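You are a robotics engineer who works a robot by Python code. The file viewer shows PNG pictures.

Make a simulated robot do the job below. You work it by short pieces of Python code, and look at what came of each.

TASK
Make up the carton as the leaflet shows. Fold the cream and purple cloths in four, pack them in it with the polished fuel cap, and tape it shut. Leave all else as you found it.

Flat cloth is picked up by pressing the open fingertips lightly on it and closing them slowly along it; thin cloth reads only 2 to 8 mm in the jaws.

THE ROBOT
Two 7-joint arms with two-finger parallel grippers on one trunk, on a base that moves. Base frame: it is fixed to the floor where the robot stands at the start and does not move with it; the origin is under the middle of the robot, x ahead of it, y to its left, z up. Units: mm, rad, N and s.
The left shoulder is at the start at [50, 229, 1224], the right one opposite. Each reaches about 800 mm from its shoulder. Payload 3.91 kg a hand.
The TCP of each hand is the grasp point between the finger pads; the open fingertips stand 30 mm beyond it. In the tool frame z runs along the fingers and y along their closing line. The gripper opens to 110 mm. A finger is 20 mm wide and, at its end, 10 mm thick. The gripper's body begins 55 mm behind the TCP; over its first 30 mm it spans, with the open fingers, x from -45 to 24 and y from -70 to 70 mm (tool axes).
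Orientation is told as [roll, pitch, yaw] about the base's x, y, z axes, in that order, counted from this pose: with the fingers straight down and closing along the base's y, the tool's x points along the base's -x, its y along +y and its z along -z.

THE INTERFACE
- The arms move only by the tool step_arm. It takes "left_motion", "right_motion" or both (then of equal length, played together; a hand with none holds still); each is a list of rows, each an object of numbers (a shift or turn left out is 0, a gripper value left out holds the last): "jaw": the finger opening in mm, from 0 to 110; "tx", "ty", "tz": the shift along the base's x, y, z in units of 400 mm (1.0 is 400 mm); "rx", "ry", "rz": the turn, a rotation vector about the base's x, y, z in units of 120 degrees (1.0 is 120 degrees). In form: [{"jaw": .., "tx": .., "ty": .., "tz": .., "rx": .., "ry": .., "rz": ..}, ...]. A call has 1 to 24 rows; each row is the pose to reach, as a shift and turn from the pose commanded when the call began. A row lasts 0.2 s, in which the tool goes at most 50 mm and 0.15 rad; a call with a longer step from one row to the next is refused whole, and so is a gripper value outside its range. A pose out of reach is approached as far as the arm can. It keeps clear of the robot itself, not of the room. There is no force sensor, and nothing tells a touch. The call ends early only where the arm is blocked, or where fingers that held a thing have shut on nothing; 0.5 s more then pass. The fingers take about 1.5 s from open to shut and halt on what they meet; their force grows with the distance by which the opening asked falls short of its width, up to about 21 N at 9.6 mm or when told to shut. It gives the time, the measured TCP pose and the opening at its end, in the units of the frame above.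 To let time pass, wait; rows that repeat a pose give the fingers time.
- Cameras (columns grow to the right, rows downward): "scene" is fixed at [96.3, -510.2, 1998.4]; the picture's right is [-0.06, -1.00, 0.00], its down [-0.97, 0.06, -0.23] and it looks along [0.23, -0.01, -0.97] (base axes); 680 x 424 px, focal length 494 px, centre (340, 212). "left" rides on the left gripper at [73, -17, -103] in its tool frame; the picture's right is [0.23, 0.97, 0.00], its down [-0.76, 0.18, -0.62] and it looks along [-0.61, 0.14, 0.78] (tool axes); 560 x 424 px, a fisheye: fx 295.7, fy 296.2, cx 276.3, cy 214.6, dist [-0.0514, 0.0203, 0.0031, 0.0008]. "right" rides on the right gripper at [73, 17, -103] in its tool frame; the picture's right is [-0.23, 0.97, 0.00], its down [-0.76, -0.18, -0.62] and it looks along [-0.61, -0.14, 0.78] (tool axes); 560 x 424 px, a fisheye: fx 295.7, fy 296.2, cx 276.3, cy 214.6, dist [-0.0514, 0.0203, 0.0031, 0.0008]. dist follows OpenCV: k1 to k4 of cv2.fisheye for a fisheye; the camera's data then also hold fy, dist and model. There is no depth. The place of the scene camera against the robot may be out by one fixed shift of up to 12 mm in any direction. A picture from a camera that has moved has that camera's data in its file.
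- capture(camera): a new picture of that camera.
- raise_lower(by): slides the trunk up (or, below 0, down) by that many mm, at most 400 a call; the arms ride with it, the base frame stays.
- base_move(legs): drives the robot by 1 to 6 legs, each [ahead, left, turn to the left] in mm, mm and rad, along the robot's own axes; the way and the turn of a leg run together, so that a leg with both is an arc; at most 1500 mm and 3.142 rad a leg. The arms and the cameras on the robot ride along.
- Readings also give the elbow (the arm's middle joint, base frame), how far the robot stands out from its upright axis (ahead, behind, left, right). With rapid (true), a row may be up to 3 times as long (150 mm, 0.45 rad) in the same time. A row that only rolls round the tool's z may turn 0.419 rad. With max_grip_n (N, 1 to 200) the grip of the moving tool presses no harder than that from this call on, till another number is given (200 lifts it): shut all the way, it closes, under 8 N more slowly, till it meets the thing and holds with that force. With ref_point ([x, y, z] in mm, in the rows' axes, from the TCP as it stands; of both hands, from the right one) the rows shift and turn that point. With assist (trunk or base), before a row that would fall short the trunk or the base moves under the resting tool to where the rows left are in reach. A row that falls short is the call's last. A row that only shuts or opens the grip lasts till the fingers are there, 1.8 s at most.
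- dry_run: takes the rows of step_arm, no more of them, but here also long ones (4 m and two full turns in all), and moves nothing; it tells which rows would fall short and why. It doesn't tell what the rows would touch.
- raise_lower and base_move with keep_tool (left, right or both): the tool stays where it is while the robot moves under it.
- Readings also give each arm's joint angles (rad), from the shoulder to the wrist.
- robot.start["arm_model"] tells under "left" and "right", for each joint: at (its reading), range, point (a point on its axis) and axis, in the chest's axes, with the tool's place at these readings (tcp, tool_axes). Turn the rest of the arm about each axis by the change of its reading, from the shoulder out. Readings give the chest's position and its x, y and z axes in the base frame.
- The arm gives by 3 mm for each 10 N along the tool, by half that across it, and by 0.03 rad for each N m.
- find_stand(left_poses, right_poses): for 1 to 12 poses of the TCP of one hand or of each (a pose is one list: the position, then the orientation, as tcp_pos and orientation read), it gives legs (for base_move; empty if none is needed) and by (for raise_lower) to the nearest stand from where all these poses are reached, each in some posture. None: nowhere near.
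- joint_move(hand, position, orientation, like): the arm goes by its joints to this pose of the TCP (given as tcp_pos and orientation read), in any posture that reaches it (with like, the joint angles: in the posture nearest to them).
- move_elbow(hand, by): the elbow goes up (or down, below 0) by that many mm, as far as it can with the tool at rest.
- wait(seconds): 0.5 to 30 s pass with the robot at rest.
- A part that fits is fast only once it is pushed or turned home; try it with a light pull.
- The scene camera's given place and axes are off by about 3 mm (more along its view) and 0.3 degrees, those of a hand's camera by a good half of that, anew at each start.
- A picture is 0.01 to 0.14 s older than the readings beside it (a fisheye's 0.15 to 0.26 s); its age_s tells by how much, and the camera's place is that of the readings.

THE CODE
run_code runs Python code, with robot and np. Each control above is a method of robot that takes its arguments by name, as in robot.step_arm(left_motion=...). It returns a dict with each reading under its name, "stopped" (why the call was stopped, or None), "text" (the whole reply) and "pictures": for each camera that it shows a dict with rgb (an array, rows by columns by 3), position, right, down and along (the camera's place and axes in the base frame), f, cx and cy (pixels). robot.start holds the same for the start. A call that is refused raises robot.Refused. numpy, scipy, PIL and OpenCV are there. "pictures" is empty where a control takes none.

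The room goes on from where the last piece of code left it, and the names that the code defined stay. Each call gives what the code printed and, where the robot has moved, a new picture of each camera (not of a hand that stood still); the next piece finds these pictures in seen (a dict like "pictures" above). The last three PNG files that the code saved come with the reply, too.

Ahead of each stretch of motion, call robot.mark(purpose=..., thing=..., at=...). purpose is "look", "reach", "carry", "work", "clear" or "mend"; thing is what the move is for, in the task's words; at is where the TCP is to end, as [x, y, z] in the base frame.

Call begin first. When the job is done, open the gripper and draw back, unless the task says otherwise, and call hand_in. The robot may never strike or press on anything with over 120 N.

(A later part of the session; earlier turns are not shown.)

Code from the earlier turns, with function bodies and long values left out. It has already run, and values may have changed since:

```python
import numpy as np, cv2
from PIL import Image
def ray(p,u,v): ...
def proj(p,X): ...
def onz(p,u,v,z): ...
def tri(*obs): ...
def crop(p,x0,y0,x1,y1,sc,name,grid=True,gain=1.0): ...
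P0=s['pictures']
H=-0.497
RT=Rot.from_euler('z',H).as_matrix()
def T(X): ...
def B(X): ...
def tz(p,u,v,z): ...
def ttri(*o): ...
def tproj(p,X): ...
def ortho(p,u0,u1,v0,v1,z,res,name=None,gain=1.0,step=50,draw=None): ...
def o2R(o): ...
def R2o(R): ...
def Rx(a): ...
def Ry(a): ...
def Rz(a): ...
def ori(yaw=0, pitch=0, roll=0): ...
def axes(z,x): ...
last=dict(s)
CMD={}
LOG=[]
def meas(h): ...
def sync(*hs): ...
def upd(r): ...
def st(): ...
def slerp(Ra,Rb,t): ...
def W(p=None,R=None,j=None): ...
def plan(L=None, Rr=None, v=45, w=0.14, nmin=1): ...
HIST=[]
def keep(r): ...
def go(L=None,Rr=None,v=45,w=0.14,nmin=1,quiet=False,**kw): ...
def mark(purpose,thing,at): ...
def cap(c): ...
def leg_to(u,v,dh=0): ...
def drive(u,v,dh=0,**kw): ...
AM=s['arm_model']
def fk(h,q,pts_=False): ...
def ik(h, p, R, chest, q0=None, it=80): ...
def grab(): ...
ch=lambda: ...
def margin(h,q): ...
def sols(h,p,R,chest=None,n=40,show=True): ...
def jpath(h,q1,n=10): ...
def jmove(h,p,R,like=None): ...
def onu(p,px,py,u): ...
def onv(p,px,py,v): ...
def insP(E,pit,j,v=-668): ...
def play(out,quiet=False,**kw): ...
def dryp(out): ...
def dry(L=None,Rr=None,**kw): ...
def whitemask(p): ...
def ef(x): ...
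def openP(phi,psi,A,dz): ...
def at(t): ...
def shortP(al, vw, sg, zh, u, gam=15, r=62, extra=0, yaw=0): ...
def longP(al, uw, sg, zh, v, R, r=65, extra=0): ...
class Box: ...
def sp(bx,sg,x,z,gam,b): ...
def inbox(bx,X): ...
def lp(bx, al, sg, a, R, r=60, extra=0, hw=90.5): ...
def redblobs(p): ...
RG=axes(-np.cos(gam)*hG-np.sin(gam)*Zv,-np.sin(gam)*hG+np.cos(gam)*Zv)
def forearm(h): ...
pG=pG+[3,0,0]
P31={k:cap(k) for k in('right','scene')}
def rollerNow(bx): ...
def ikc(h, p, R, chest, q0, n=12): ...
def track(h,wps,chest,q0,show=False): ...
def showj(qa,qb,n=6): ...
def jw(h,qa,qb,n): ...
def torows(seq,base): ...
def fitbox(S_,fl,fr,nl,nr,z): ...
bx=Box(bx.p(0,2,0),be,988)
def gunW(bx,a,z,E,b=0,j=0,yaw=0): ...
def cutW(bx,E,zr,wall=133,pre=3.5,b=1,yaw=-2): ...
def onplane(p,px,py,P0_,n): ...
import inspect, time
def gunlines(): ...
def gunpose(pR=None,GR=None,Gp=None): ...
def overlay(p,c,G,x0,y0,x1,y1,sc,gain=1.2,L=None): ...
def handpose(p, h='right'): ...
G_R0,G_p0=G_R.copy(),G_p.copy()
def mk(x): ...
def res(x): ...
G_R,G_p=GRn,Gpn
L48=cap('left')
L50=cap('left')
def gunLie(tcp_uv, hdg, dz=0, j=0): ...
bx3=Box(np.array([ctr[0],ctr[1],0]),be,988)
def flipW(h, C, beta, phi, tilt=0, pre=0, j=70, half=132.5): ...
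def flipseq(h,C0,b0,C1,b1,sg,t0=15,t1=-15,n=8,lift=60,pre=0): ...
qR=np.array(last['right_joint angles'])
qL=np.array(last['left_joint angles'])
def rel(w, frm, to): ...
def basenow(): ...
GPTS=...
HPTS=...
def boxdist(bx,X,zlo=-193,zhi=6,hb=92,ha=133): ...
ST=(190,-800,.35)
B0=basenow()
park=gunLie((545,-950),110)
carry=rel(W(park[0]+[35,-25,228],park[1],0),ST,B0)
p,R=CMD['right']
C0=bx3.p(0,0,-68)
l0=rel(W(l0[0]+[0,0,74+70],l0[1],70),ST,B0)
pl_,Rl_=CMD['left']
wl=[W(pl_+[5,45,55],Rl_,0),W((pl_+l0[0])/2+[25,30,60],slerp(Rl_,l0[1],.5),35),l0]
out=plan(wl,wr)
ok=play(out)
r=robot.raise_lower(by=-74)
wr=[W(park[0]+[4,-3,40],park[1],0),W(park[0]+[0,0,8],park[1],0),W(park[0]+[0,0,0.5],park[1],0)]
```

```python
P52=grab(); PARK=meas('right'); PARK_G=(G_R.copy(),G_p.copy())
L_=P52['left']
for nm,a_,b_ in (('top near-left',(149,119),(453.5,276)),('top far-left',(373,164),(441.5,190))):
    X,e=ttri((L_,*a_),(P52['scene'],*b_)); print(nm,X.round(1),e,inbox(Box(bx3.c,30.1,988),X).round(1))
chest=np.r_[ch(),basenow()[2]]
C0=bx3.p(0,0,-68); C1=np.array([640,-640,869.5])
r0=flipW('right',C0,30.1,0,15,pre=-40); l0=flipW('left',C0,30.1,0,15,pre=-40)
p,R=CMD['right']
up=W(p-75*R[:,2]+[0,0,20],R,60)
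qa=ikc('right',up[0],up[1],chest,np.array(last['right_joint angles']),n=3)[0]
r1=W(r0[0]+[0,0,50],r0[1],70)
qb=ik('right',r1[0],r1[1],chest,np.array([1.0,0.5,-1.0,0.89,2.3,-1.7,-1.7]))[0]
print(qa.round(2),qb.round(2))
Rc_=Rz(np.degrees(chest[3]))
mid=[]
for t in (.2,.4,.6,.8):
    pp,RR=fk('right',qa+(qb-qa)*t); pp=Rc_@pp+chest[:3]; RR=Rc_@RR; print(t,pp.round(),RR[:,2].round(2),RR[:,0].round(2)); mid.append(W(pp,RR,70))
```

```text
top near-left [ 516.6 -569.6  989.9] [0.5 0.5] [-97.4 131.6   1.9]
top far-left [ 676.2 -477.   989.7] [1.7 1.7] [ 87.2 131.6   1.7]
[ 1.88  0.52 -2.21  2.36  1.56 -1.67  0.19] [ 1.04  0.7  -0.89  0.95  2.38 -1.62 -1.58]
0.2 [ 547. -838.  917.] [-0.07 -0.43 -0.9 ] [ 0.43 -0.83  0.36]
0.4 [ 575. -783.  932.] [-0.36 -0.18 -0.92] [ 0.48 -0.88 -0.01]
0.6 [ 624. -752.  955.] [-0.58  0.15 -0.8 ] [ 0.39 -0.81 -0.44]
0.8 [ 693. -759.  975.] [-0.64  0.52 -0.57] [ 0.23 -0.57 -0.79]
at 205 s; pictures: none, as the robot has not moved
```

```python
def handpts(p,R,j):
    f=np.array([[x,s*(j/2+d),z] for x in(-10,10) for s in(-1,1) for d in(0,12) for z in(30,-10,-50)])
    return p+np.vstack([HPTS,f])@R.T
def wristW(wp,R,j): return W(np.array(wp,float)+190*R[:,2],R,j)
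up=W(p-55*R[:,2]+[0,0,25],R,60)
wr=[W(p+[0,0,-1.2],R,60),up,wristW((560,-890,1110),mid[0][1],70),wristW((660,-965,1130),mid[1][1],70),wristW((760,-1005,1120),mid[2][1],70),wristW((835,-1000,1065),mid[3][1],70),r0]
pl_,Rl_=CMD['left']
wl=[None,None]+[W(pl_+(l0[0]-pl_)*t,slerp(Rl_,l0[1],t),70) for t in(.2,.4,.6,.8,1)]
out=plan(wl,wr,v=[45,30,45,45,45,45,35])
for (p_,R_,j_) in out['right']:
    X=handpts(p_,R_,j_); print(p_.round(),boxdist(bx3,X).round(),X[:,2].min().round(),end=' | ')
print(); print(track('right',wr[1:],chest,np.array(last['right_joint angles']),True))
dryp(out)
```

```text
[ 545. -950.  837.] 95.0 807.0 | [ 541. -940.  861.] 92.0 831.0 | [ 538. -930.  884.] 90.0 854.0 | [ 534. -919.  908.] 87.0 878.0 | [ 538. -937.  918.] 91.0 884.0 | [ 543. -954.  928.] 94.0 890.0 | [ 547. -971.  939.] 101.0 897.0 | [ 562. -981.  944.] 101.0 900.0 | [ 577. -990.  950.] 107.0 905.0 | [  592. -1000.   956.] 118.0 910.0 | [ 607. -994.  959.] 119.0 911.0 | [ 622. -988.  962.] 118.0 914.0 | [ 636. -982.  965.] 119.0 916.0 | [ 651. -976.  967.] 124.0 920.0 | [ 667. -957.  965.] 119.0 919.0 | [ 682. -938.  962.] 101.0 920.0 | [ 698. -919.  960.] 88.0 920.0 | [ 714. -900.  958.] 80.0 921.0 | [ 728. -878.  950.] 69.0 906.0 | [ 742. -855.  943.] 59.0 890.0 | [ 755. -833.  935.] 50.0 874.0 | [ 769. -811.  928.] 36.0 858.0 | 
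    [ 1.85  0.57 -2.22  2.36  1.49 -1.68  0.18] 0.15 0.5 elb [  614. -1046.  1212.]
    [ 1.92  1.04 -2.13  2.36  1.61 -1.71 -0.37] 0.15 0.5 elb [  559. -1177.  1200.]
    [ 1.9   1.26 -2.01  2.07  1.85 -1.73 -0.93] 0.27 0.1 elb [  518. -1226.  1178.]
    [ 1.76  1.17 -1.91  1.63  2.19 -1.72 -1.33] 0.29 0.0 elb [  540. -1204.  1170.]
    [ 1.37  0.95 -1.53  1.19  2.44 -1.71 -1.56] 0.3 0.3 elb [  579. -1151.  1113.]
    [ 1.04  0.67 -1.05  0.84  2.45 -1.61 -1.74] 0.4 0.0 elb [  587. -1081.  1030.]
(0.15, 0.5)
every row is in reach
at 205 s; pictures: scene
```

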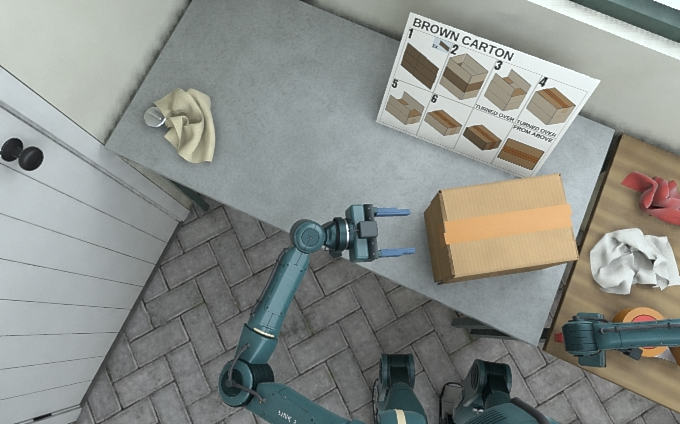

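```python
mark('clear','tape gun',up[0])
go(Rr=[W(p+[0,0,-1.2],R,0),W(None,None,60)],quiet=True)
mark('reach','carton',r0[0])
out=plan(wl[1:],wr[1:],v=[30,45,45,45,45,35])
play(out)
```

```text
left p [ 564.6 -458.7  927.2] err [-0.1 -0.2 -0.6] rerr [0.1 0.1 0.3] z [ 0.49 -0.83 -0.26] x [-0.13  0.23 -0.97] w 69.7 q [ 0.45  0.9  -0.56  1.64  2.22 -1.04 -1.36] elb [ 172. -306.  977.]
right p [ 768.3 -810.8  927.7] err [-0.6 -0.1 -0.1] rerr [ 0.2  0.2 -0.2] z [-0.48  0.84 -0.25] x [ 0.13 -0.22 -0.97] w 70.0 q [ 1.13  0.7  -1.29  0.83  2.64 -1.56 -1.8 ] elb [  592. -1086.  1049.]
base [ 188. -794.] 0.356 chest [ 188. -795. 1151.] out [620.0, 300.0, 540.0, 480.0] t 210.1 stopped None
at 210 s; pictures: scene, right, left
```

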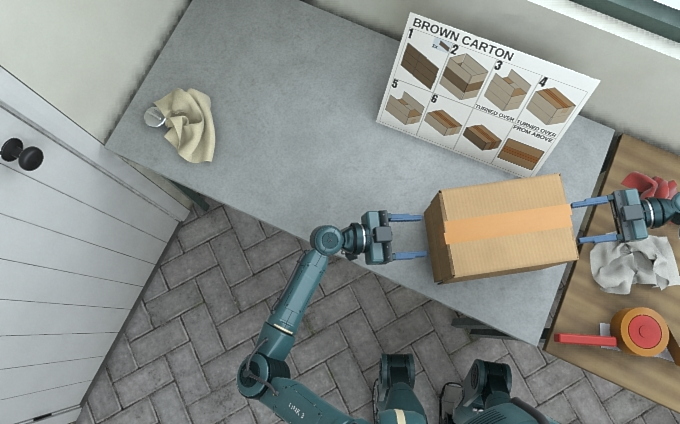

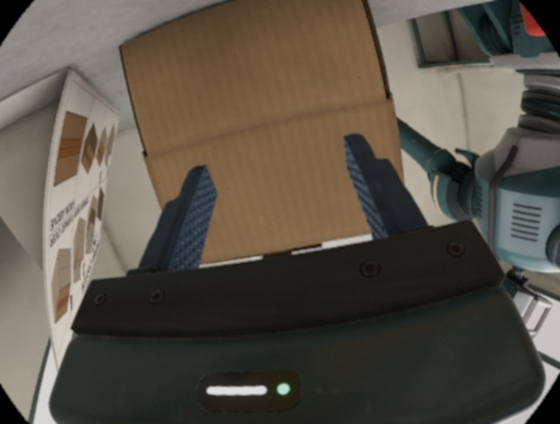

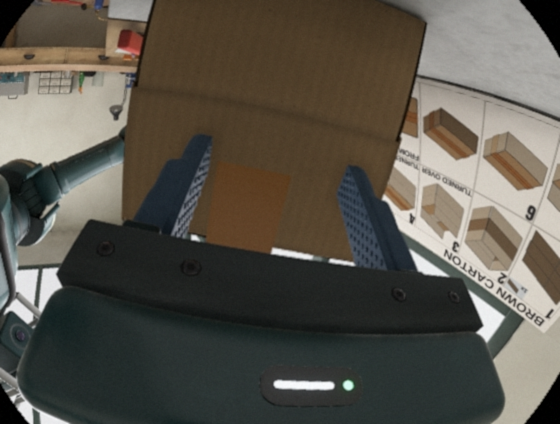

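```python
P53=grab()
crop(P53['right'],130,80,420,290,4,'a.png',gain=1.2)
ims=[]
for i in range(48,67):
    if 'scene' in HIST[i]: ims.append((i,HIST[i]['scene']))
print([i for i,_ in ims])
tl_=[cv2.putText(cv2.resize(p['rgb'][120:330,400:680],None,fx=2,fy=2,interpolation=cv2.INTER_CUBIC),str(i),(5,25),0,.9,(255,255,0),2) for i,p in ims[:9]]
while len(tl_)<9: tl_.append(np.zeros_like(tl_[0]))
Image.fromarray(np.vstack([np.hstack(tl_[i:i+3]) for i in(0,3,6)])).save('b.png')
for r in LOG:
    if 135<r.get('time_s',0)<175 and 'right_tcp_pos' in r:
        p_,R_=T(r['right_tcp_pos']),RT.T@o2R(r['right_orientation']); c,G=gunpose((p_,R_),G_R0,G_p0); h=bx.R.T@G[:,0]
        print(r['time_s'],inbox(bx,c).round(1),round(float(np.degrees(np.arctan2(h[2],h[1]))),1),r['right_width'])
```

```text
[49, 51, 52, 53, 54, 55, 58, 61, 64, 65]
136.1 [ 89.7 238.7 129.7] -180.0 21.8
138.8 [ 89.5 238.  129.7] -180.0 21.8
143.3 [ 253.5 -123.5  281.6] -38.9 21.8
147.7 [ -24.5 -201.5   49.2] 85.6 21.8
151.5 [   0.6 -165.2  -40.1] 86.2 21.8
153.0 [   3.  -141.5  -40.2] 86.7 21.8
157.2 [  4.9 -87.4  20.2] 84.2 21.8
160.5 [ 0.5 47.1 18.1] 77.9 21.8
163.1 [ 0.9 47.8 18.1] 77.9 21.8
166.3 [  0.6 111.9  15.8] 49.3 21.8
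168.9 [  0.8 144.2 -14.8] 36.2 22.1
170.4 [  1.  143.7 -58.9] 36.1 22.1
172.9 [ -0.2 151.7 -55.3] 61.1 22.1
at 210 s; pictures: a.png, b.png
```

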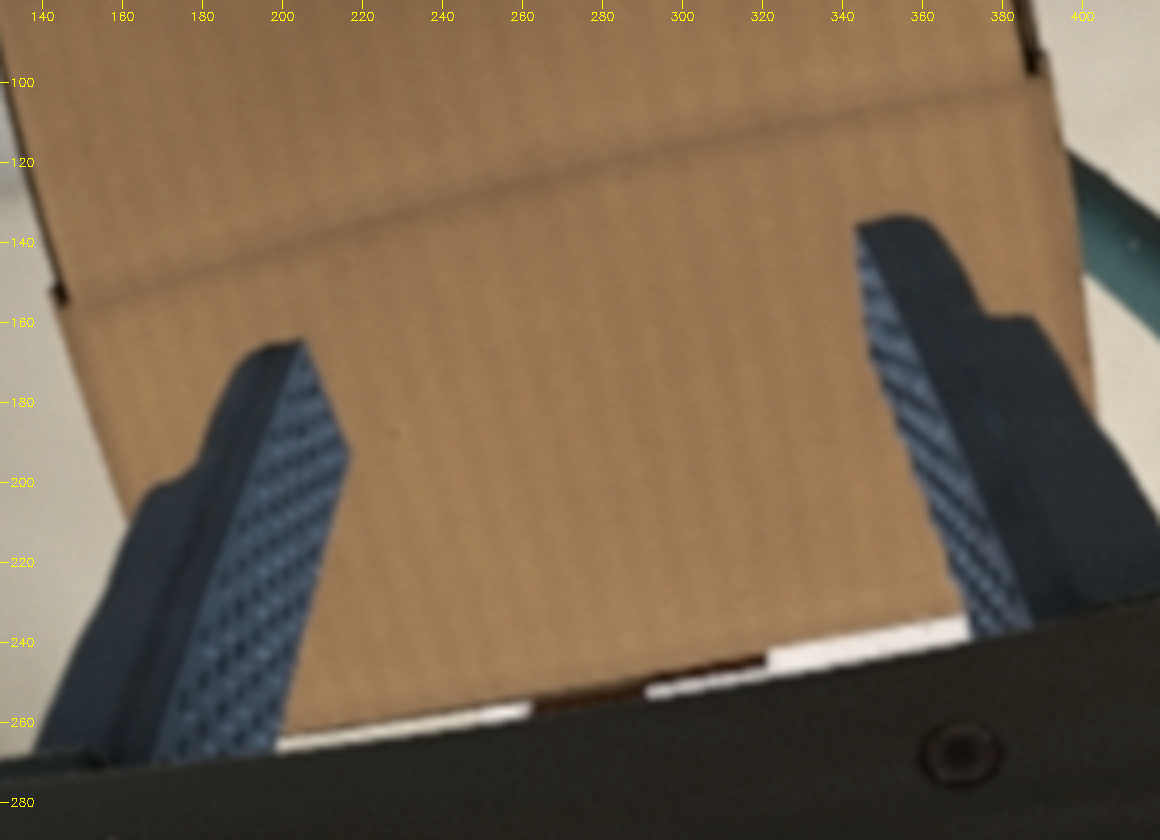

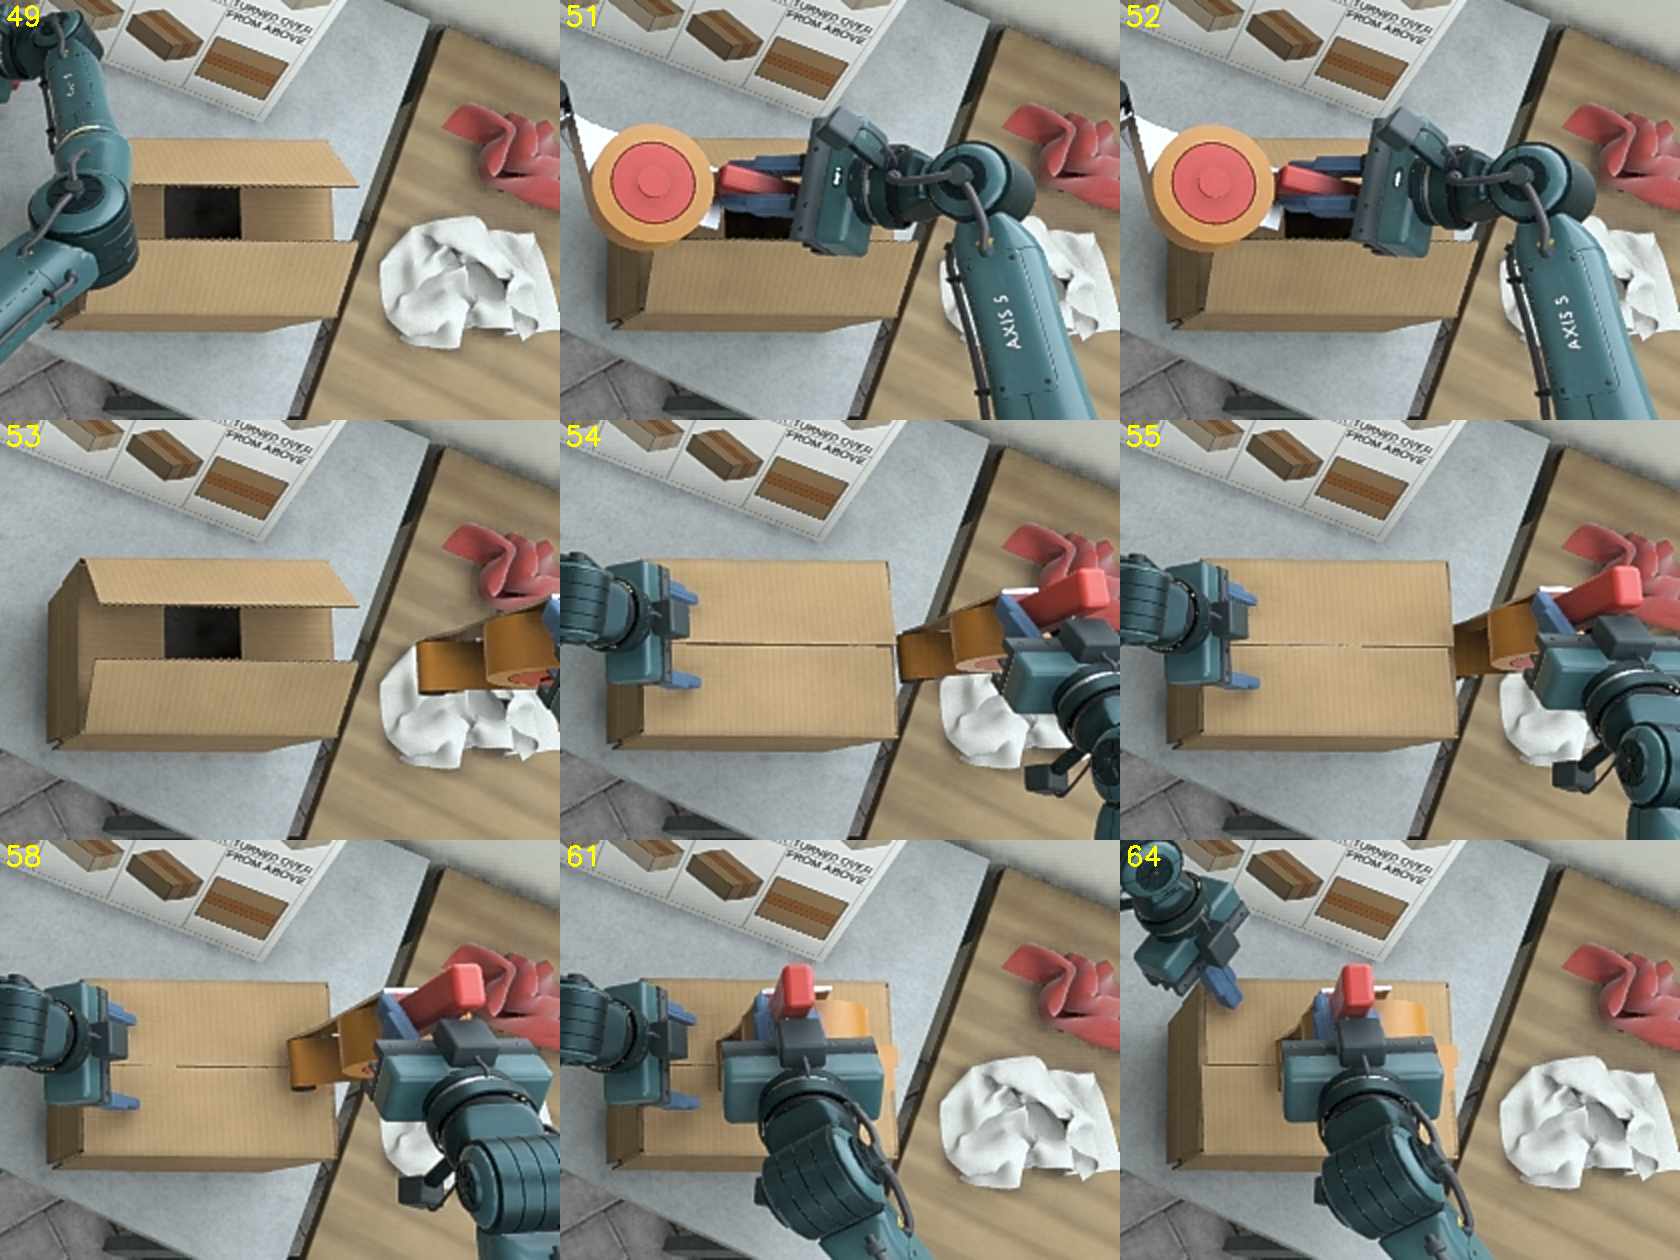

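```python
_AX={h:[np.array(a)/np.linalg.norm(a) for a in AM[h]['axis']] for h in('left','right')}
_K={h:[np.array([[0,-a[2],a[1]],[a[2],0,-a[0]],[-a[1],a[0],0]]) for a in _AX[h]] for h in _AX}
_K2={h:[k@k for k in _K[h]] for h in _AX}; _PT={h:np.array(AM[h]['point'],float) for h in _AX}; _I=np.eye(3)
_TC={h:(np.array(AM[h]['tcp'],float),np.array(AM[h]['tool_axes']).T,np.array(AM[h]['at'])) for h in _AX}
def fk(h,q,pts_=False):
    Rm=_I; t=np.zeros(3); P=np.empty((7,3)); A=np.empty((7,3)); d=np.asarray(q)-_TC[h][2]; s=np.sin(d); c=1-np.cos(d)
    for i in range(7):
        p=_PT[h][i]; P[i]=Rm@p+t; A[i]=Rm@_AX[h][i]
        Rm=Rm@(_I+s[i]*_K[h][i]+c[i]*_K2[h][i]); t=P[i]-Rm@p
    pos=Rm@_TC[h][0]+t; R=Rm@_TC[h][1]
    return (pos,R,P,A) if pts_ else (pos,R)
G_R,G_p=G_R0.copy(),G_p0.copy()
bz=Box(np.zeros(3),0,0)
def keys(E0): return [(-144,-45,E0),(-144,6,E0),(-125,17,E0-15),(-60,17,80),(40,17,55),(125,17,30),(146,5,24),(144,-60,24)]
def evalb(ks,chest,q0):
    q=q0; ms=[]
    for k in ks:
        w=gunW(bz,*k); q,e,a,el=ikc('right',w[0],w[1],chest,q,n=4); ms.append(margin('right',q) if e<3 and a<1 else -e/100-a/10)
    return ms
t0=time.time(); res_=[]
qm=np.array([2.04,0.4,-2.0,2.26,0.8,-1.5,1.0])
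K_=keys(118)
for ps in(-25,-10,5):
  for sb in(-400,-450):
    for sa in(30,90,150):
      for cz in(160,250):
        Rp=Rz(ps); c=np.array([sb,sa,0])-Rp@[50,-229,0]; chest=np.array([c[0],c[1],cz,np.radians(ps)])
        m1=evalb(K_[3::-1],chest,qm); m2=evalb(K_[4:],chest,qm)
        res_.append((round(min(m1+m2),2),ps,sb,sa,cz,c[:2].round().tolist(),np.round(m1[::-1]+m2,2).tolist()))
res_.sort(reverse=True)
for r in res_[:14]: print(r)
print(time.time()-t0)
```

```text
(0.22, 5, -450, 150, 160, [-520.0, 374.0], [0.7, 0.61, 0.66, 0.58, 0.33, 0.22, 0.25, 0.22])
(0.2, 5, -400, 150, 160, [-470.0, 374.0], [0.71, 0.58, 0.59, 0.48, 0.24, 0.22, 0.26, 0.2])
(0.17, 5, -450, 90, 160, [-520.0, 314.0], [0.75, 0.74, 0.7, 0.55, 0.34, 0.28, 0.19, 0.17])
(0.16, 5, -450, 150, 250, [-520.0, 374.0], [0.39, 0.57, 0.89, 0.52, 0.3, 0.17, 0.19, 0.16])
(0.13, 5, -400, 90, 160, [-470.0, 314.0], [0.77, 0.69, 0.63, 0.41, 0.31, 0.28, 0.14, 0.13])
(0.13, 5, -450, 90, 250, [-520.0, 314.0], [0.54, 0.69, 0.88, 0.42, 0.35, 0.23, 0.16, 0.13])
(0.12, 5, -400, 150, 250, [-470.0, 374.0], [0.49, 0.65, 0.75, 0.37, 0.12, 0.22, 0.17, 0.16])
(0.12, -10, -450, 150, 160, [-459.0, 384.0], [0.71, 0.64, 0.77, 0.67, 0.41, 0.29, 0.16, 0.12])
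(0.09, -10, -450, 150, 250, [-459.0, 384.0], [0.56, 0.57, 0.92, 0.52, 0.3, 0.21, 0.11, 0.09])
(0.08, 5, -400, 90, 250, [-470.0, 314.0], [0.63, 0.75, 0.72, 0.25, 0.19, 0.23, 0.1, 0.08])
(0.08, -10, -400, 150, 160, [-409.0, 384.0], [0.65, 0.64, 0.71, 0.52, 0.24, 0.27, 0.13, 0.08])
(0.07, 5, -450, 30, 160, [-520.0, 254.0], [0.85, 0.84, 0.73, 0.5, 0.35, 0.18, 0.07, 0.07])
(0.04, 5, -450, 30, 250, [-520.0, 254.0], [0.7, 0.81, 0.69, 0.35, 0.35, 0.15, 0.06, 0.04])
(0.03, -10, -400, 150, 250, [-409.0, 384.0], [0.45, 0.53, 0.9, 0.37, 0.12, 0.21, 0.07, 0.03])
2.2503271102905273
at 210 s; pictures: none, as the robot has not moved
```

```python
for r in LOG:
    if 150<r.get('time_s',0)<170 and 'left_tcp_pos' in r:
        p_,R_=T(r['left_tcp_pos']),RT.T@o2R(r['left_orientation']); print(r['time_s'],inbox(bx,p_+30*R_[:,2]).round(1),(bx.R.T@R_[:,2]).round(2),(bx.R.T@R_[:,0]).round(2),r['left_width'],r['left_joint angles'])
r=[r for r in LOG if r.get('time_s')==166.3][0]; RL2=bx.R.T@RT.T@o2R(r['left_orientation']); qL2=np.array(r['left_joint angles'])
r=[r for r in LOG if r.get('time_s')==157.2][0]; RL1=bx.R.T@RT.T@o2R(r['left_orientation']); qL1=np.array(r['left_joint angles'])
K_=keys(118)+[(148,-60,56)]
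res_=[]
for ps in(-25,-20,-15,-10):
  for sb in(-400,-430,-460):
    for sa in(140,165,190):
      for cz in(110,160,210):
        Rp=Rz(ps); c=np.array([sb,sa,0])-Rp@[50,-229,0]; chest=np.array([c[0],c[1],cz,np.radians(ps)])
        m1=evalb(K_[3::-1],chest,qm); m2=evalb(K_[4:],chest,qm)
        w=bz.tip(66,100,3,RL2,0); q,e,a,el=ikc('left',w[0],w[1],chest,qL2,n=4); mL=margin('left',q) if e<3 else -e/100
        res_.append((round(min(m1+m2+[mL*.4]),2),ps,sb,sa,cz,c[:2].round().tolist(),np.round(m1[::-1]+m2,2).tolist(),round(mL,2)))
res_.sort(reverse=True)
for r in res_[:12]: print(r)
```

```text
151.5 [-0.9 83.9 14.8] [ 0.   -0.65 -0.76] [ 0.01  0.76 -0.65] 75.0 [1.201, 0.127, -1.292, 1.517, 1.068, -1.063, 0.162]
153.0 [-1.1 84.  10.9] [ 0.   -0.65 -0.76] [ 0.01  0.76 -0.65] 74.5 [1.194, 0.127, -1.295, 1.517, 1.063, -1.056, 0.161]
157.2 [-1.6 84.2  9.7] [ 0.   -0.65 -0.76] [ 0.01  0.76 -0.65] 75.3 [1.189, 0.126, -1.299, 1.511, 1.058, -1.051, 0.162]
160.5 [-1.1 84.4  9.8] [ 0.   -0.66 -0.75] [ 0.    0.75 -0.66] 75.6 [1.199, 0.131, -1.304, 1.515, 1.068, -1.044, 0.168]
163.1 [ 64.8 100.2  11. ] [-0.41 -0.53 -0.74] [ 0.46  0.58 -0.67] 0.0 [1.265, -0.016, -1.098, 0.801, 1.681, -1.34, -1.141]
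166.3 [ 64.5 100.3  11. ] [-0.41 -0.53 -0.74] [ 0.46  0.58 -0.67] 0.0 [1.264, -0.014, -1.098, 0.805, 1.681, -1.339, -1.141]
168.9 [64.5 99.3 10.9] [-0.41 -0.53 -0.74] [ 0.45  0.58 -0.68] 0.0 [1.264, -0.016, -1.098, 0.805, 1.681, -1.339, -1.14]
(0.12, -20, -400, 190, 110, [-369.0, 422.0], [0.51, 0.41, 0.61, 0.67, 0.33, 0.33, 0.21, 0.12, 0.27], 0.35)
(0.11, -20, -460, 165, 110, [-429.0, 397.0], [0.55, 0.31, 0.67, 0.74, 0.47, 0.3, 0.15, 0.11, 0.45], 0.31)
(0.1, -15, -400, 165, 110, [-389.0, 399.0], [0.59, 0.49, 0.61, 0.61, 0.34, 0.31, 0.18, 0.11, 0.31], 0.24)
(0.1, -20, -430, 190, 110, [-399.0, 422.0], [0.43, 0.1, 0.63, 0.71, 0.43, 0.34, 0.21, 0.15, 0.36], 0.28)
(0.09, -15, -430, 140, 110, [-419.0, 374.0], [0.66, 0.56, 0.66, 0.64, 0.41, 0.29, 0.14, 0.09, 0.43], 0.26)
(0.09, -25, -400, 190, 110, [-349.0, 419.0], [0.51, 0.42, 0.63, 0.71, 0.33, 0.33, 0.16, 0.09, 0.27], 0.53)
(0.08, -20, -430, 190, 160, [-399.0, 422.0], [0.57, 0.44, 0.75, 0.69, 0.33, 0.3, 0.14, 0.08, 0.3], 0.3)
(0.08, -20, -430, 165, 110, [-399.0, 397.0], [0.58, 0.49, 0.66, 0.7, 0.43, 0.31, 0.14, 0.08, 0.4], 0.39)
(0.08, -25, -430, 190, 110, [-379.0, 419.0], [0.42, 0.1, 0.64, 0.75, 0.43, 0.33, 0.15, 0.08, 0.36], 0.5)
(0.07, -15, -400, 140, 110, [-389.0, 374.0], [0.66, 0.56, 0.63, 0.59, 0.36, 0.29, 0.13, 0.07, 0.35], 0.35)
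(0.07, -20, -400, 190, 160, [-369.0, 422.0], [0.61, 0.53, 0.73, 0.61, 0.23, 0.28, 0.13, 0.07, 0.21], 0.36)
(0.07, -20, -460, 165, 160, [-429.0, 397.0], [0.65, 0.55, 0.79, 0.73, 0.44, 0.25, 0.1, 0.07, 0.44], 0.32)
at 210 s; pictures: none, as the robot has not moved
```

```python
def gunpx(p,px,py,c,G,n): return (G.T@(onplane(p,px,py,c+n*G[:,2],G[:,2])-c)).round(1)
def logpose(t,h='right'):
    r=[r for r in LOG if r.get('time_s')==t and h+'_tcp_pos' in r][0]; return T(r[h+'_tcp_pos']),RT.T@o2R(r[h+'_orientation'])
c,G=gunpose(logpose(193.5),*PARK_G)
print('L50 roller top/right',gunpx(L50,157,1,c,G,27),gunpx(L50,174,20,c,G,27),gunpx(L50,141,12,c,G,27),'plate',gunpx(L50,158,5.5,c,G,32),gunpx(L50,171.5,18,c,G,32),gunpx(L50,101,41,c,G,32),gunpx(L50,68,57,c,G,32),gunpx(L50,127,143,c,G,32),'blade',gunpx(L50,159.5,61,c,G,24),gunpx(L50,157.5,53,c,G,24))
c,G=gunpose(logpose(189.2),*PARK_G)
print('L48 roller',gunpx(L48,188,33,c,G,27),gunpx(L48,205.5,52,c,G,27),gunpx(L48,196,67,c,G,27),'plate',gunpx(L48,195,39.5,c,G,32),gunpx(L48,202.5,56.5,c,G,32),gunpx(L48,146,41,c,G,32),gunpx(L48,62,39,c,G,32),gunpx(L48,75,193,c,G,32),'blade',gunpx(L48,177.5,89.5,c,G,24),gunpx(L48,176,79.5,c,G,24))
bE=Box(bx3.c,30.1,988)
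print('tail',[inbox(bE,onplane(P52['left'],*q,bE.p(0,131.6,0),bE.R[:,1])).round(1) for q in((242,58),(309,68),(229,134),(294,146))])
c,G=gunpose(PARK,*PARK_G)
Image.fromarray(overlay(P53['scene'],c,G,540,280,680,380,7)).save('a.png')
crop(L50,90,0,220,100,8,'b.png',gain=1.4)
```

```text
L50 roller top/right [  2.  -13.4  27. ] [-5.6  1.  27. ] [15.8 -8.3 27. ] plate [ 7.5 -8.5 32. ] [ 1.   0.8 32. ] [48.5  2.7 32. ] [66.6  4.3 32. ] [56.8 51.9 32. ] blade [13.  22.3 24. ] [12.3 17.4 24. ]
L48 roller [ 10.1 -12.2  27. ] [-4.6 -3.  27. ] [ 3.3  8.7 27. ] plate [ 9.2 -6.1 32. ] [ 3.   3.5 32. ] [42.4  3.1 32. ] [85.4  9.3 32. ] [78.6 71.4 32. ] blade [14.6 23.4 24. ] [15.8 17.7 24. ]
tail [array([-33.8, 131.6, -56.2]), array([ 17. , 131.6, -59.7]), array([-31.2, 131.6,   4.1]), array([ 20.1, 131.6,   3.3])]
at 210 s; pictures: a.png, b.png
```

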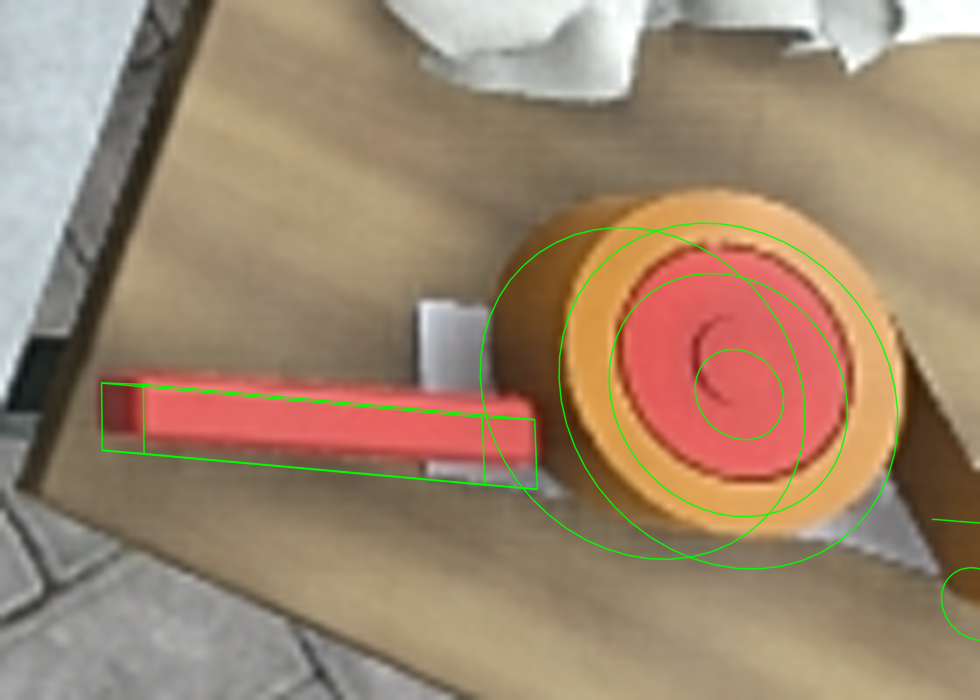

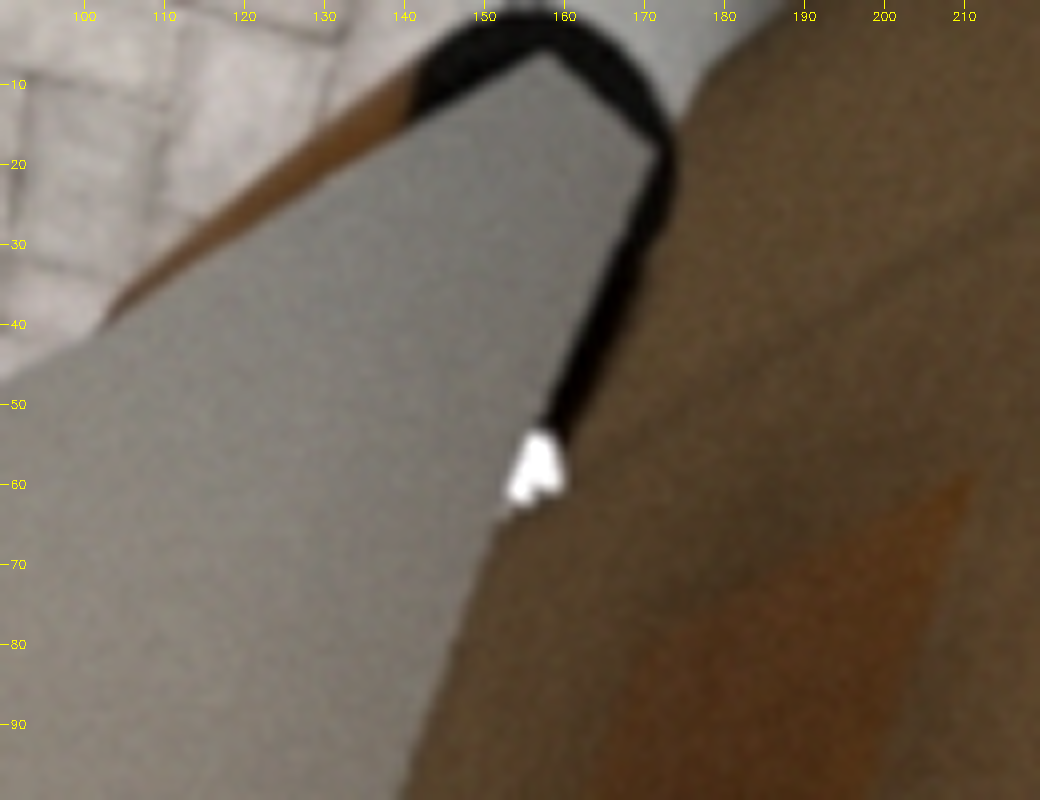

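```python
a=overlay(P52['scene'],c,G,540,280,680,380,6); b=overlay(P53['scene'],c,G,540,280,680,380,6)
Image.fromarray(np.vstack([a,b])).save('a.png')
c0,G0_=gunpose((pG,RG),G_R0,G_p0)
Image.fromarray(overlay(P0['scene'],c0,G0_,250,90,430,200,5)).save('b.png')
```

```text
at 210 s; pictures: a.png, b.png
```

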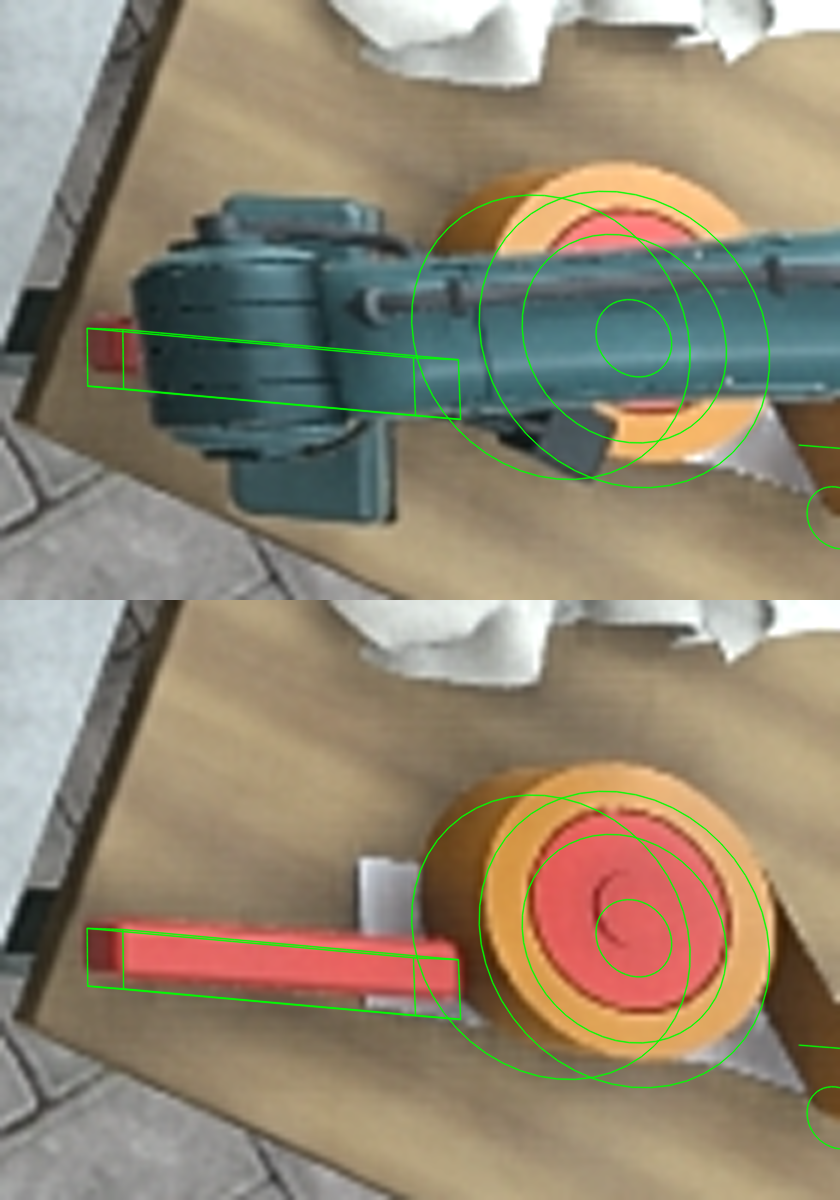

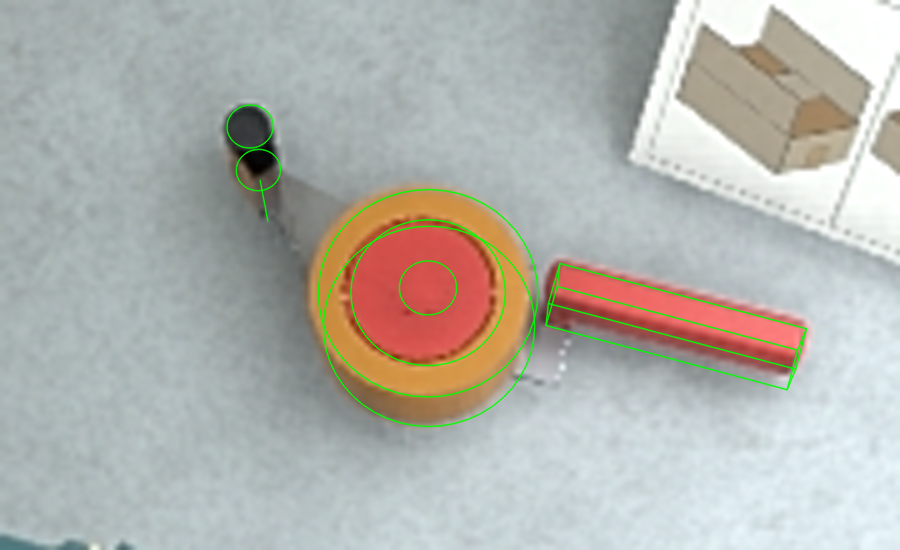

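```python
cP,GP_=gunpose(PARK,*PARK_G)
GP_=Rz(0)@axes([0,0,-1],GP_[:,0])   # lying flat
pg=cP+GP_@G_p0; pg[2]=839.5; Rg=GP_@G_R0; print(pg,Rg[:,2])
pre=W(pg-55*Rg[:,2]+[0,0,25],Rg,60)
back=[wr[5],wr[4],wr[3],wr[2],pre,W(pg-14*Rg[:,2],Rg,56),W(pg,Rg,50)]
out=plan(None,back,v=[35,45,45,45,45,30,15])
for (p_,R_,j_) in out['right']:
    X=handpts(p_,R_,j_); print(p_.round(),boxdist(bx3,X).round(),X[:,2].min().round(),end=' | ')
print(); t=dryp(out)
if 'every row' in t:
    mark('mend','tape gun',pg); play(out)
```

```text
[ 544.521 -951.759  839.5  ] [ 0.232 -0.641 -0.731]
[ 755. -833.  935.] 50.0 874.0 | [ 742. -855.  943.] 59.0 890.0 | [ 728. -878.  950.] 69.0 906.0 | [ 714. -900.  958.] 80.0 921.0 | [ 698. -919.  960.] 88.0 920.0 | [ 682. -938.  962.] 101.0 920.0 | [ 667. -957.  965.] 119.0 919.0 | [ 651. -976.  967.] 124.0 920.0 | [ 636. -982.  965.] 119.0 916.0 | [ 622. -988.  962.] 118.0 914.0 | [ 607. -994.  959.] 119.0 911.0 | [  592. -1000.   956.] 118.0 910.0 | [ 577. -990.  950.] 107.0 905.0 | [ 562. -981.  944.] 101.0 900.0 | [ 547. -971.  939.] 101.0 897.0 | [ 543. -957.  930.] 95.0 891.0 | [ 539. -944.  922.] 92.0 886.0 | [ 536. -930.  913.] 89.0 881.0 | [ 532. -916.  905.] 86.0 876.0 | [ 535. -925.  886.] 89.0 858.0 | [ 538. -934.  868.] 91.0 839.0 | [ 541. -943.  850.] 93.0 821.0 | [ 545. -952.  840.] 95.0 811.0 | 
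every row is in reach
left p [ 564.9 -458.4  927.5] err [ 0.2  0.1 -0.3] rerr [ 0.1  0.1 -0.3] z [ 0.48 -0.84 -0.26] x [-0.13  0.23 -0.97] w 69.7 q [ 0.46  0.89 -0.56  1.62  2.22 -1.05 -1.38] elb [ 173. -307.  979.]
right p [ 543.8 -951.9  839.1] err [-0.7 -0.1 -0.4] rerr [ 0.2  0.1 -0.1] z [ 0.23 -0.64 -0.73] x [ 0.25 -0.69  0.68] w 50.1 q [ 1.55  0.62 -2.26  2.24  1.21 -1.78  0.18] elb [  617. -1058.  1136.]
base [ 188. -794.] 0.356 chest [ 188. -795. 1154.] out [520.0, 300.0, 530.0, 460.0] t 215.0 stopped None
at 215 s; pictures: scene, right
```

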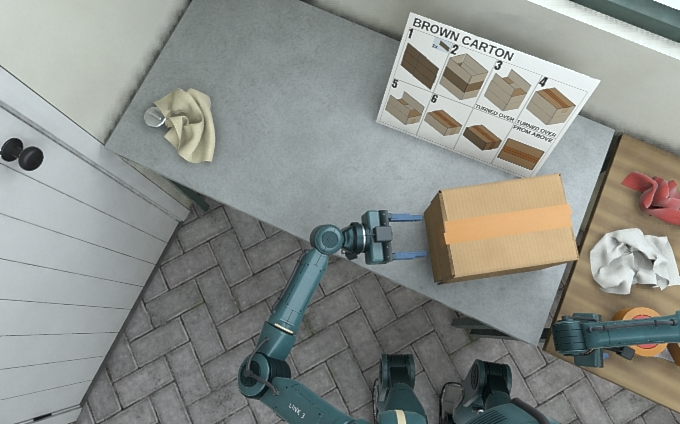

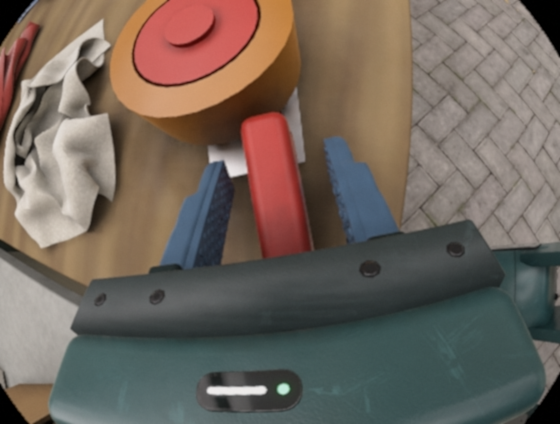

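```python
go(Rr=[W(None,None,0)],quiet=True); print(last['right_width'])
Rq=cap('right')
def stand(bx,ps=-19,sb=-405,sa=168,cz=112):
    c=np.array([sb,sa,0])-Rz(ps)@[50,-229,0]; p=bx.p(c[0],c[1],cz); return np.array([p[0],p[1],p[2],np.radians(np.degrees(np.arctan2(bx.R[1,0],bx.R[0,0]))+ps)])
CH2=stand(bx3); print(CH2)
dz=ch()[2]-CH2[2]; B0=basenow(); ST2=(CH2[0],CH2[1],CH2[3]); chest=np.r_[ch(),B0[2]]
g0=gunW(bx3,-172,-8,120,yaw=-3); q,e,a,el=ikc('right',g0[0],g0[1],CH2,qm,n=10); print(q.round(2),e,el.round())
g1=rel(W(g0[0]+[0,0,dz],g0[1],0),ST2,B0)
up=W(pg+[0,0,110],Rg,0); qa=ikc('right',up[0],up[1],chest,np.array(last['right_joint angles']),n=3)[0]
Rc_=Rz(np.degrees(chest[3])); wr=[up]
for t in np.linspace(0,1,6)[1:-1]:
    pp,RR=fk('right',qa+(q-qa)*t); wr.append(W(Rc_@pp+chest[:3]+[0,0,45*np.sin(np.pi*t)],Rc_@RR,0))
wr.append(g1)
l2=bx3.tip(66,100,45,bx3.R@RL2,0); l1=rel(W(l2[0]+[0,0,dz],l2[1],0),ST2,B0)
pl_,Rl_=CMD['left']
wl=[W(pl_+[-12,20,110],Rl_,70)]+[W((pl_+[-12,20,110])*(1-t)+l1[0]*t+[0,0,40*np.sin(np.pi*t)],slerp(Rl_,l1[1],t),70*(1-t)) for t in np.linspace(0,1,6)[1:]]
out=plan(wl,wr)
for (pL,RL_,jL),(p_,R_,_) in zip(out['left'],out['right']):
    c,G=gunpose((p_,R_)); X=np.vstack([c+GPTS@G.T,handpts(p_,R_,22)]); XL=handpts(pL,RL_,jL)
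    print(p_.round(),boxdist(bx3,X).round(),X[:,2].min().round(),'L',boxdist(bx3,XL).round(),np.linalg.norm(XL[:,None]-X[None],axis=-1).min().round(),end=' | ')
print(); print(track('right',wr,chest,qa,True),track('left',wl,chest,np.array(last['left_joint angles']),True))
dryp(out)
Image.fromarray(np.hstack([Rq['rgb'],P31['right']['rgb']])).save('a.png')
```

```text
21.8
[ 131.107 -506.702 1100.       0.249]
[ 1.87  1.03 -1.41  0.52  2.16 -1.53 -0.45] 0.22777305830433278 [ 462. -922. 1155.]
[ 545. -952.  876.] 95.0 832.0 L 44.0 265.0 | [ 545. -952.  913.] 95.0 869.0 L 52.0 271.0 | [ 545. -952.  950.] 95.0 906.0 L 70.0 277.0 | [ 571. -936.  964.] 59.0 905.0 L 58.0 252.0 | [ 598. -920.  979.] 45.0 905.0 L 55.0 232.0 | [ 625. -904.  994.] 29.0 905.0 L 61.0 222.0 | [ 648. -900. 1010.] 19.0 907.0 L 68.0 235.0 | [ 670. -895. 1026.] 40.0 910.0 L 74.0 242.0 | [ 692. -891. 1041.] 66.0 914.0 L 81.0 228.0 | [ 715. -887. 1057.] 87.0 918.0 L 87.0 219.0 | [ 737. -894. 1073.] 97.0 921.0 L 90.0 223.0 | [ 758. -900. 1089.] 113.0 926.0 L 93.0 228.0 | [ 780. -907. 1105.] 133.0 933.0 L 95.0 237.0 | [ 802. -914. 1121.] 154.0 942.0 L 97.0 248.0 | [ 820. -933. 1133.] 165.0 948.0 L 98.0 269.0 | [ 837. -952. 1146.] 166.0 956.0 L 98.0 276.0 | [ 855. -971. 1158.] 171.0 966.0 L 98.0 284.0 | [ 873. -990. 1170.] 179.0 979.0 L 97.0 276.0 | [  882. -1020.  1176.] 195.0 986.0 L 95.0 269.0 | [  892. -1050.  1181.] 213.0 996.0 L 92.0 265.0 | [  902. -1079.  1186.] 233.0 1008.0 L 89.0 263.0 | [  912. -1109.  1191.] 257.0 1023.0 L 87.0 264.0 | 
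    [ 2.01  0.61 -2.31  2.41  1.57 -1.74  0.12] 0.1 0.5 elb [  600. -1061.  1254.]
    [ 2.09  0.69 -2.18  2.04  1.77 -1.7  -0.03] 0.3 0.0 elb [  587. -1086.  1269.]
    [ 2.11  0.75 -2.06  1.62  1.92 -1.69 -0.16] 0.32 0.0 elb [  580. -1105.  1268.]
    [ 2.06  0.82 -1.88  1.21  2.02 -1.67 -0.26] 0.33 0.1 elb [  578. -1123.  1254.]
    [ 1.96  0.91 -1.64  0.83  2.07 -1.63 -0.35] 0.38 0.3 elb [  574. -1143.  1232.]
    [ 1.84  1.02 -1.33  0.52  2.1  -1.54 -0.44] 0.46 0.4 elb [  563. -1171.  1206.]
    [ 0.54  0.97 -0.39  1.75  2.21 -1.15 -1.1 ] 0.65 0.5 elb [ 170. -289. 1008.]
    [ 0.81  0.88 -0.57  1.84  1.99 -1.1  -0.77] 0.68 0.3 elb [ 223. -288. 1025.]
    [ 1.07  0.75 -0.77  1.83  1.8  -1.1  -0.49] 0.68 0.3 elb [ 286. -299. 1054.]
    [ 1.28  0.58 -0.94  1.75  1.67 -1.13 -0.29] 0.77 0.1 elb [ 345. -326. 1088.]
    [ 1.43  0.38 -1.1   1.6   1.59 -1.15 -0.18] 0.78 0.1 elb [ 394. -367. 1123.]
    [ 1.55  0.17 -1.22  1.38  1.57 -1.17 -0.13] 0.57 0.2 elb [ 433. -424. 1154.]
(0.1, 0.5) (0.57, 0.5)
every row is in reach
at 216 s; pictures: scene, right, a.png
```

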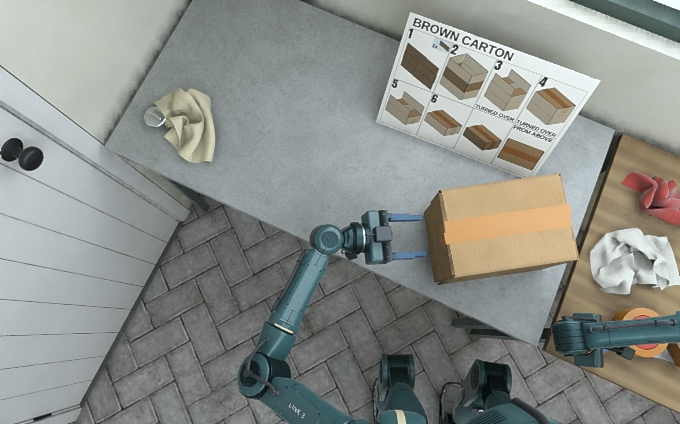

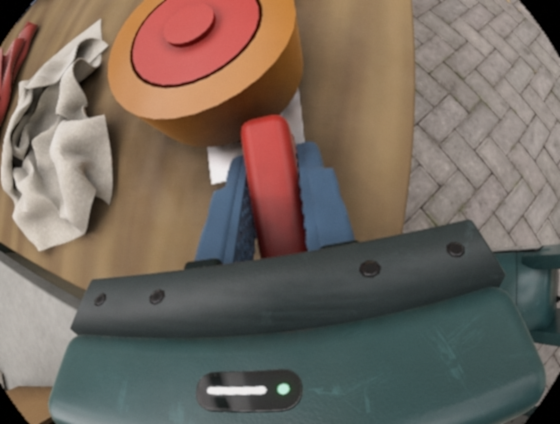

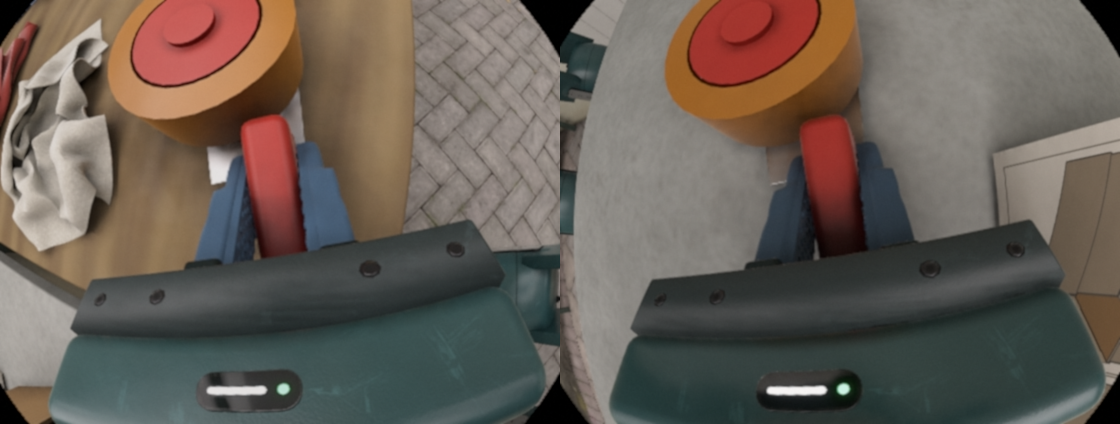

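```python
for k,d in ((1,[-5,-50,5]),(2,[0,-55,10]),(3,[0,-40,10]),(4,[0,-15,5])): wr[k]=W(wr[k][0]+d,wr[k][1],0)
out=plan(wl,wr)
print(min(boxdist(bx3,np.vstack([gunpose((p_,R_))[0]+GPTS@gunpose((p_,R_))[1].T,handpts(p_,R_,22)])) for p_,R_,_ in out['right']))
t=dryp(out)
if 'every row' in t:
    mark('mend','tape gun',g1[0])
    if play(out):
        mark('mend','tape gun',g0[0])
        drive(*ST2)
        r=robot.raise_lower(by=float(CH2[2]-ch()[2])); upd(r); keep(r); sync(); st(); print(rollerNow(bx3))
```

```text
64.07471174163395
every row is in reach
left p [ 710.8 -728.5 1109.1] err [ 0.4 -0.4 -0.4] rerr [0.2 0.  0. ] z [ 0.39 -0.55 -0.74] x [-0.42  0.61 -0.67] w 0.0 q [ 1.5   0.14 -1.13  1.38  1.49 -1.24 -0.13] elb [ 437. -432. 1136.]
right p [  911.9 -1110.2  1191. ] err [ 0.2 -1.1 -0.4] rerr [-0.3 -0.2 -0.1] z [ 0.39  0.71 -0.59] x [-0.76 -0.11 -0.64] w 21.8 q [ 1.94  1.02 -1.6   0.51  2.29 -1.51 -0.48] elb [  559. -1172.  1216.]
base [ 188. -794.] 0.356 chest [ 188. -795. 1150.] out [600.0, 300.0, 320.0, 700.0] t 220.9 stopped None
left p [ 659.9 -501.3 1109.1] err [0. 0. 0.] rerr [0. 0. 0.] z [ 0.32 -0.59 -0.74] x [-0.35  0.65 -0.67] w 0.0 q [ 1.49  0.14 -1.13  1.38  1.49 -1.24 -0.13] elb [ 419. -177. 1136.]
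right p [ 818.4 -902.5 1190.8] err [0. 0. 0.] rerr [0. 0. 0.] z [ 0.46  0.66 -0.59] x [-0.77 -0.03 -0.63] w 21.8 q [ 1.94  1.01 -1.6   0.49  2.29 -1.52 -0.48] elb [ 463. -924. 1216.]
base [ 132. -511.] 0.248 chest [ 133. -512. 1151.] out [600.0, 300.0, 320.0, 700.0] t 224.1 stopped None
left p [ 659.9 -501.1 1058.8] err [0. 0. 0.] rerr [0. 0. 0.] z [ 0.32 -0.59 -0.74] x [-0.35  0.65 -0.67] w 0.0 q [ 1.5   0.14 -1.13  1.38  1.49 -1.24 -0.13] elb [ 419. -177. 1086.]
right p [ 818.5 -902.2 1140.4] err [0. 0. 0.] rerr [0. 0. 0.] z [ 0.46  0.66 -0.59] x [-0.77 -0.03 -0.63] w 21.8 q [ 1.94  1.   -1.59  0.48  2.28 -1.52 -0.48] elb [ 463. -923. 1165.]
base [ 132. -510.] 0.248 chest [ 132. -511. 1100.] out [600.0, 300.0, 320.0, 700.0] t 225.3 stopped None
(array([  -0.8, -176.9,   -4.7]), 120.0, -1.6)
at 225 s; pictures: scene, right, left
```

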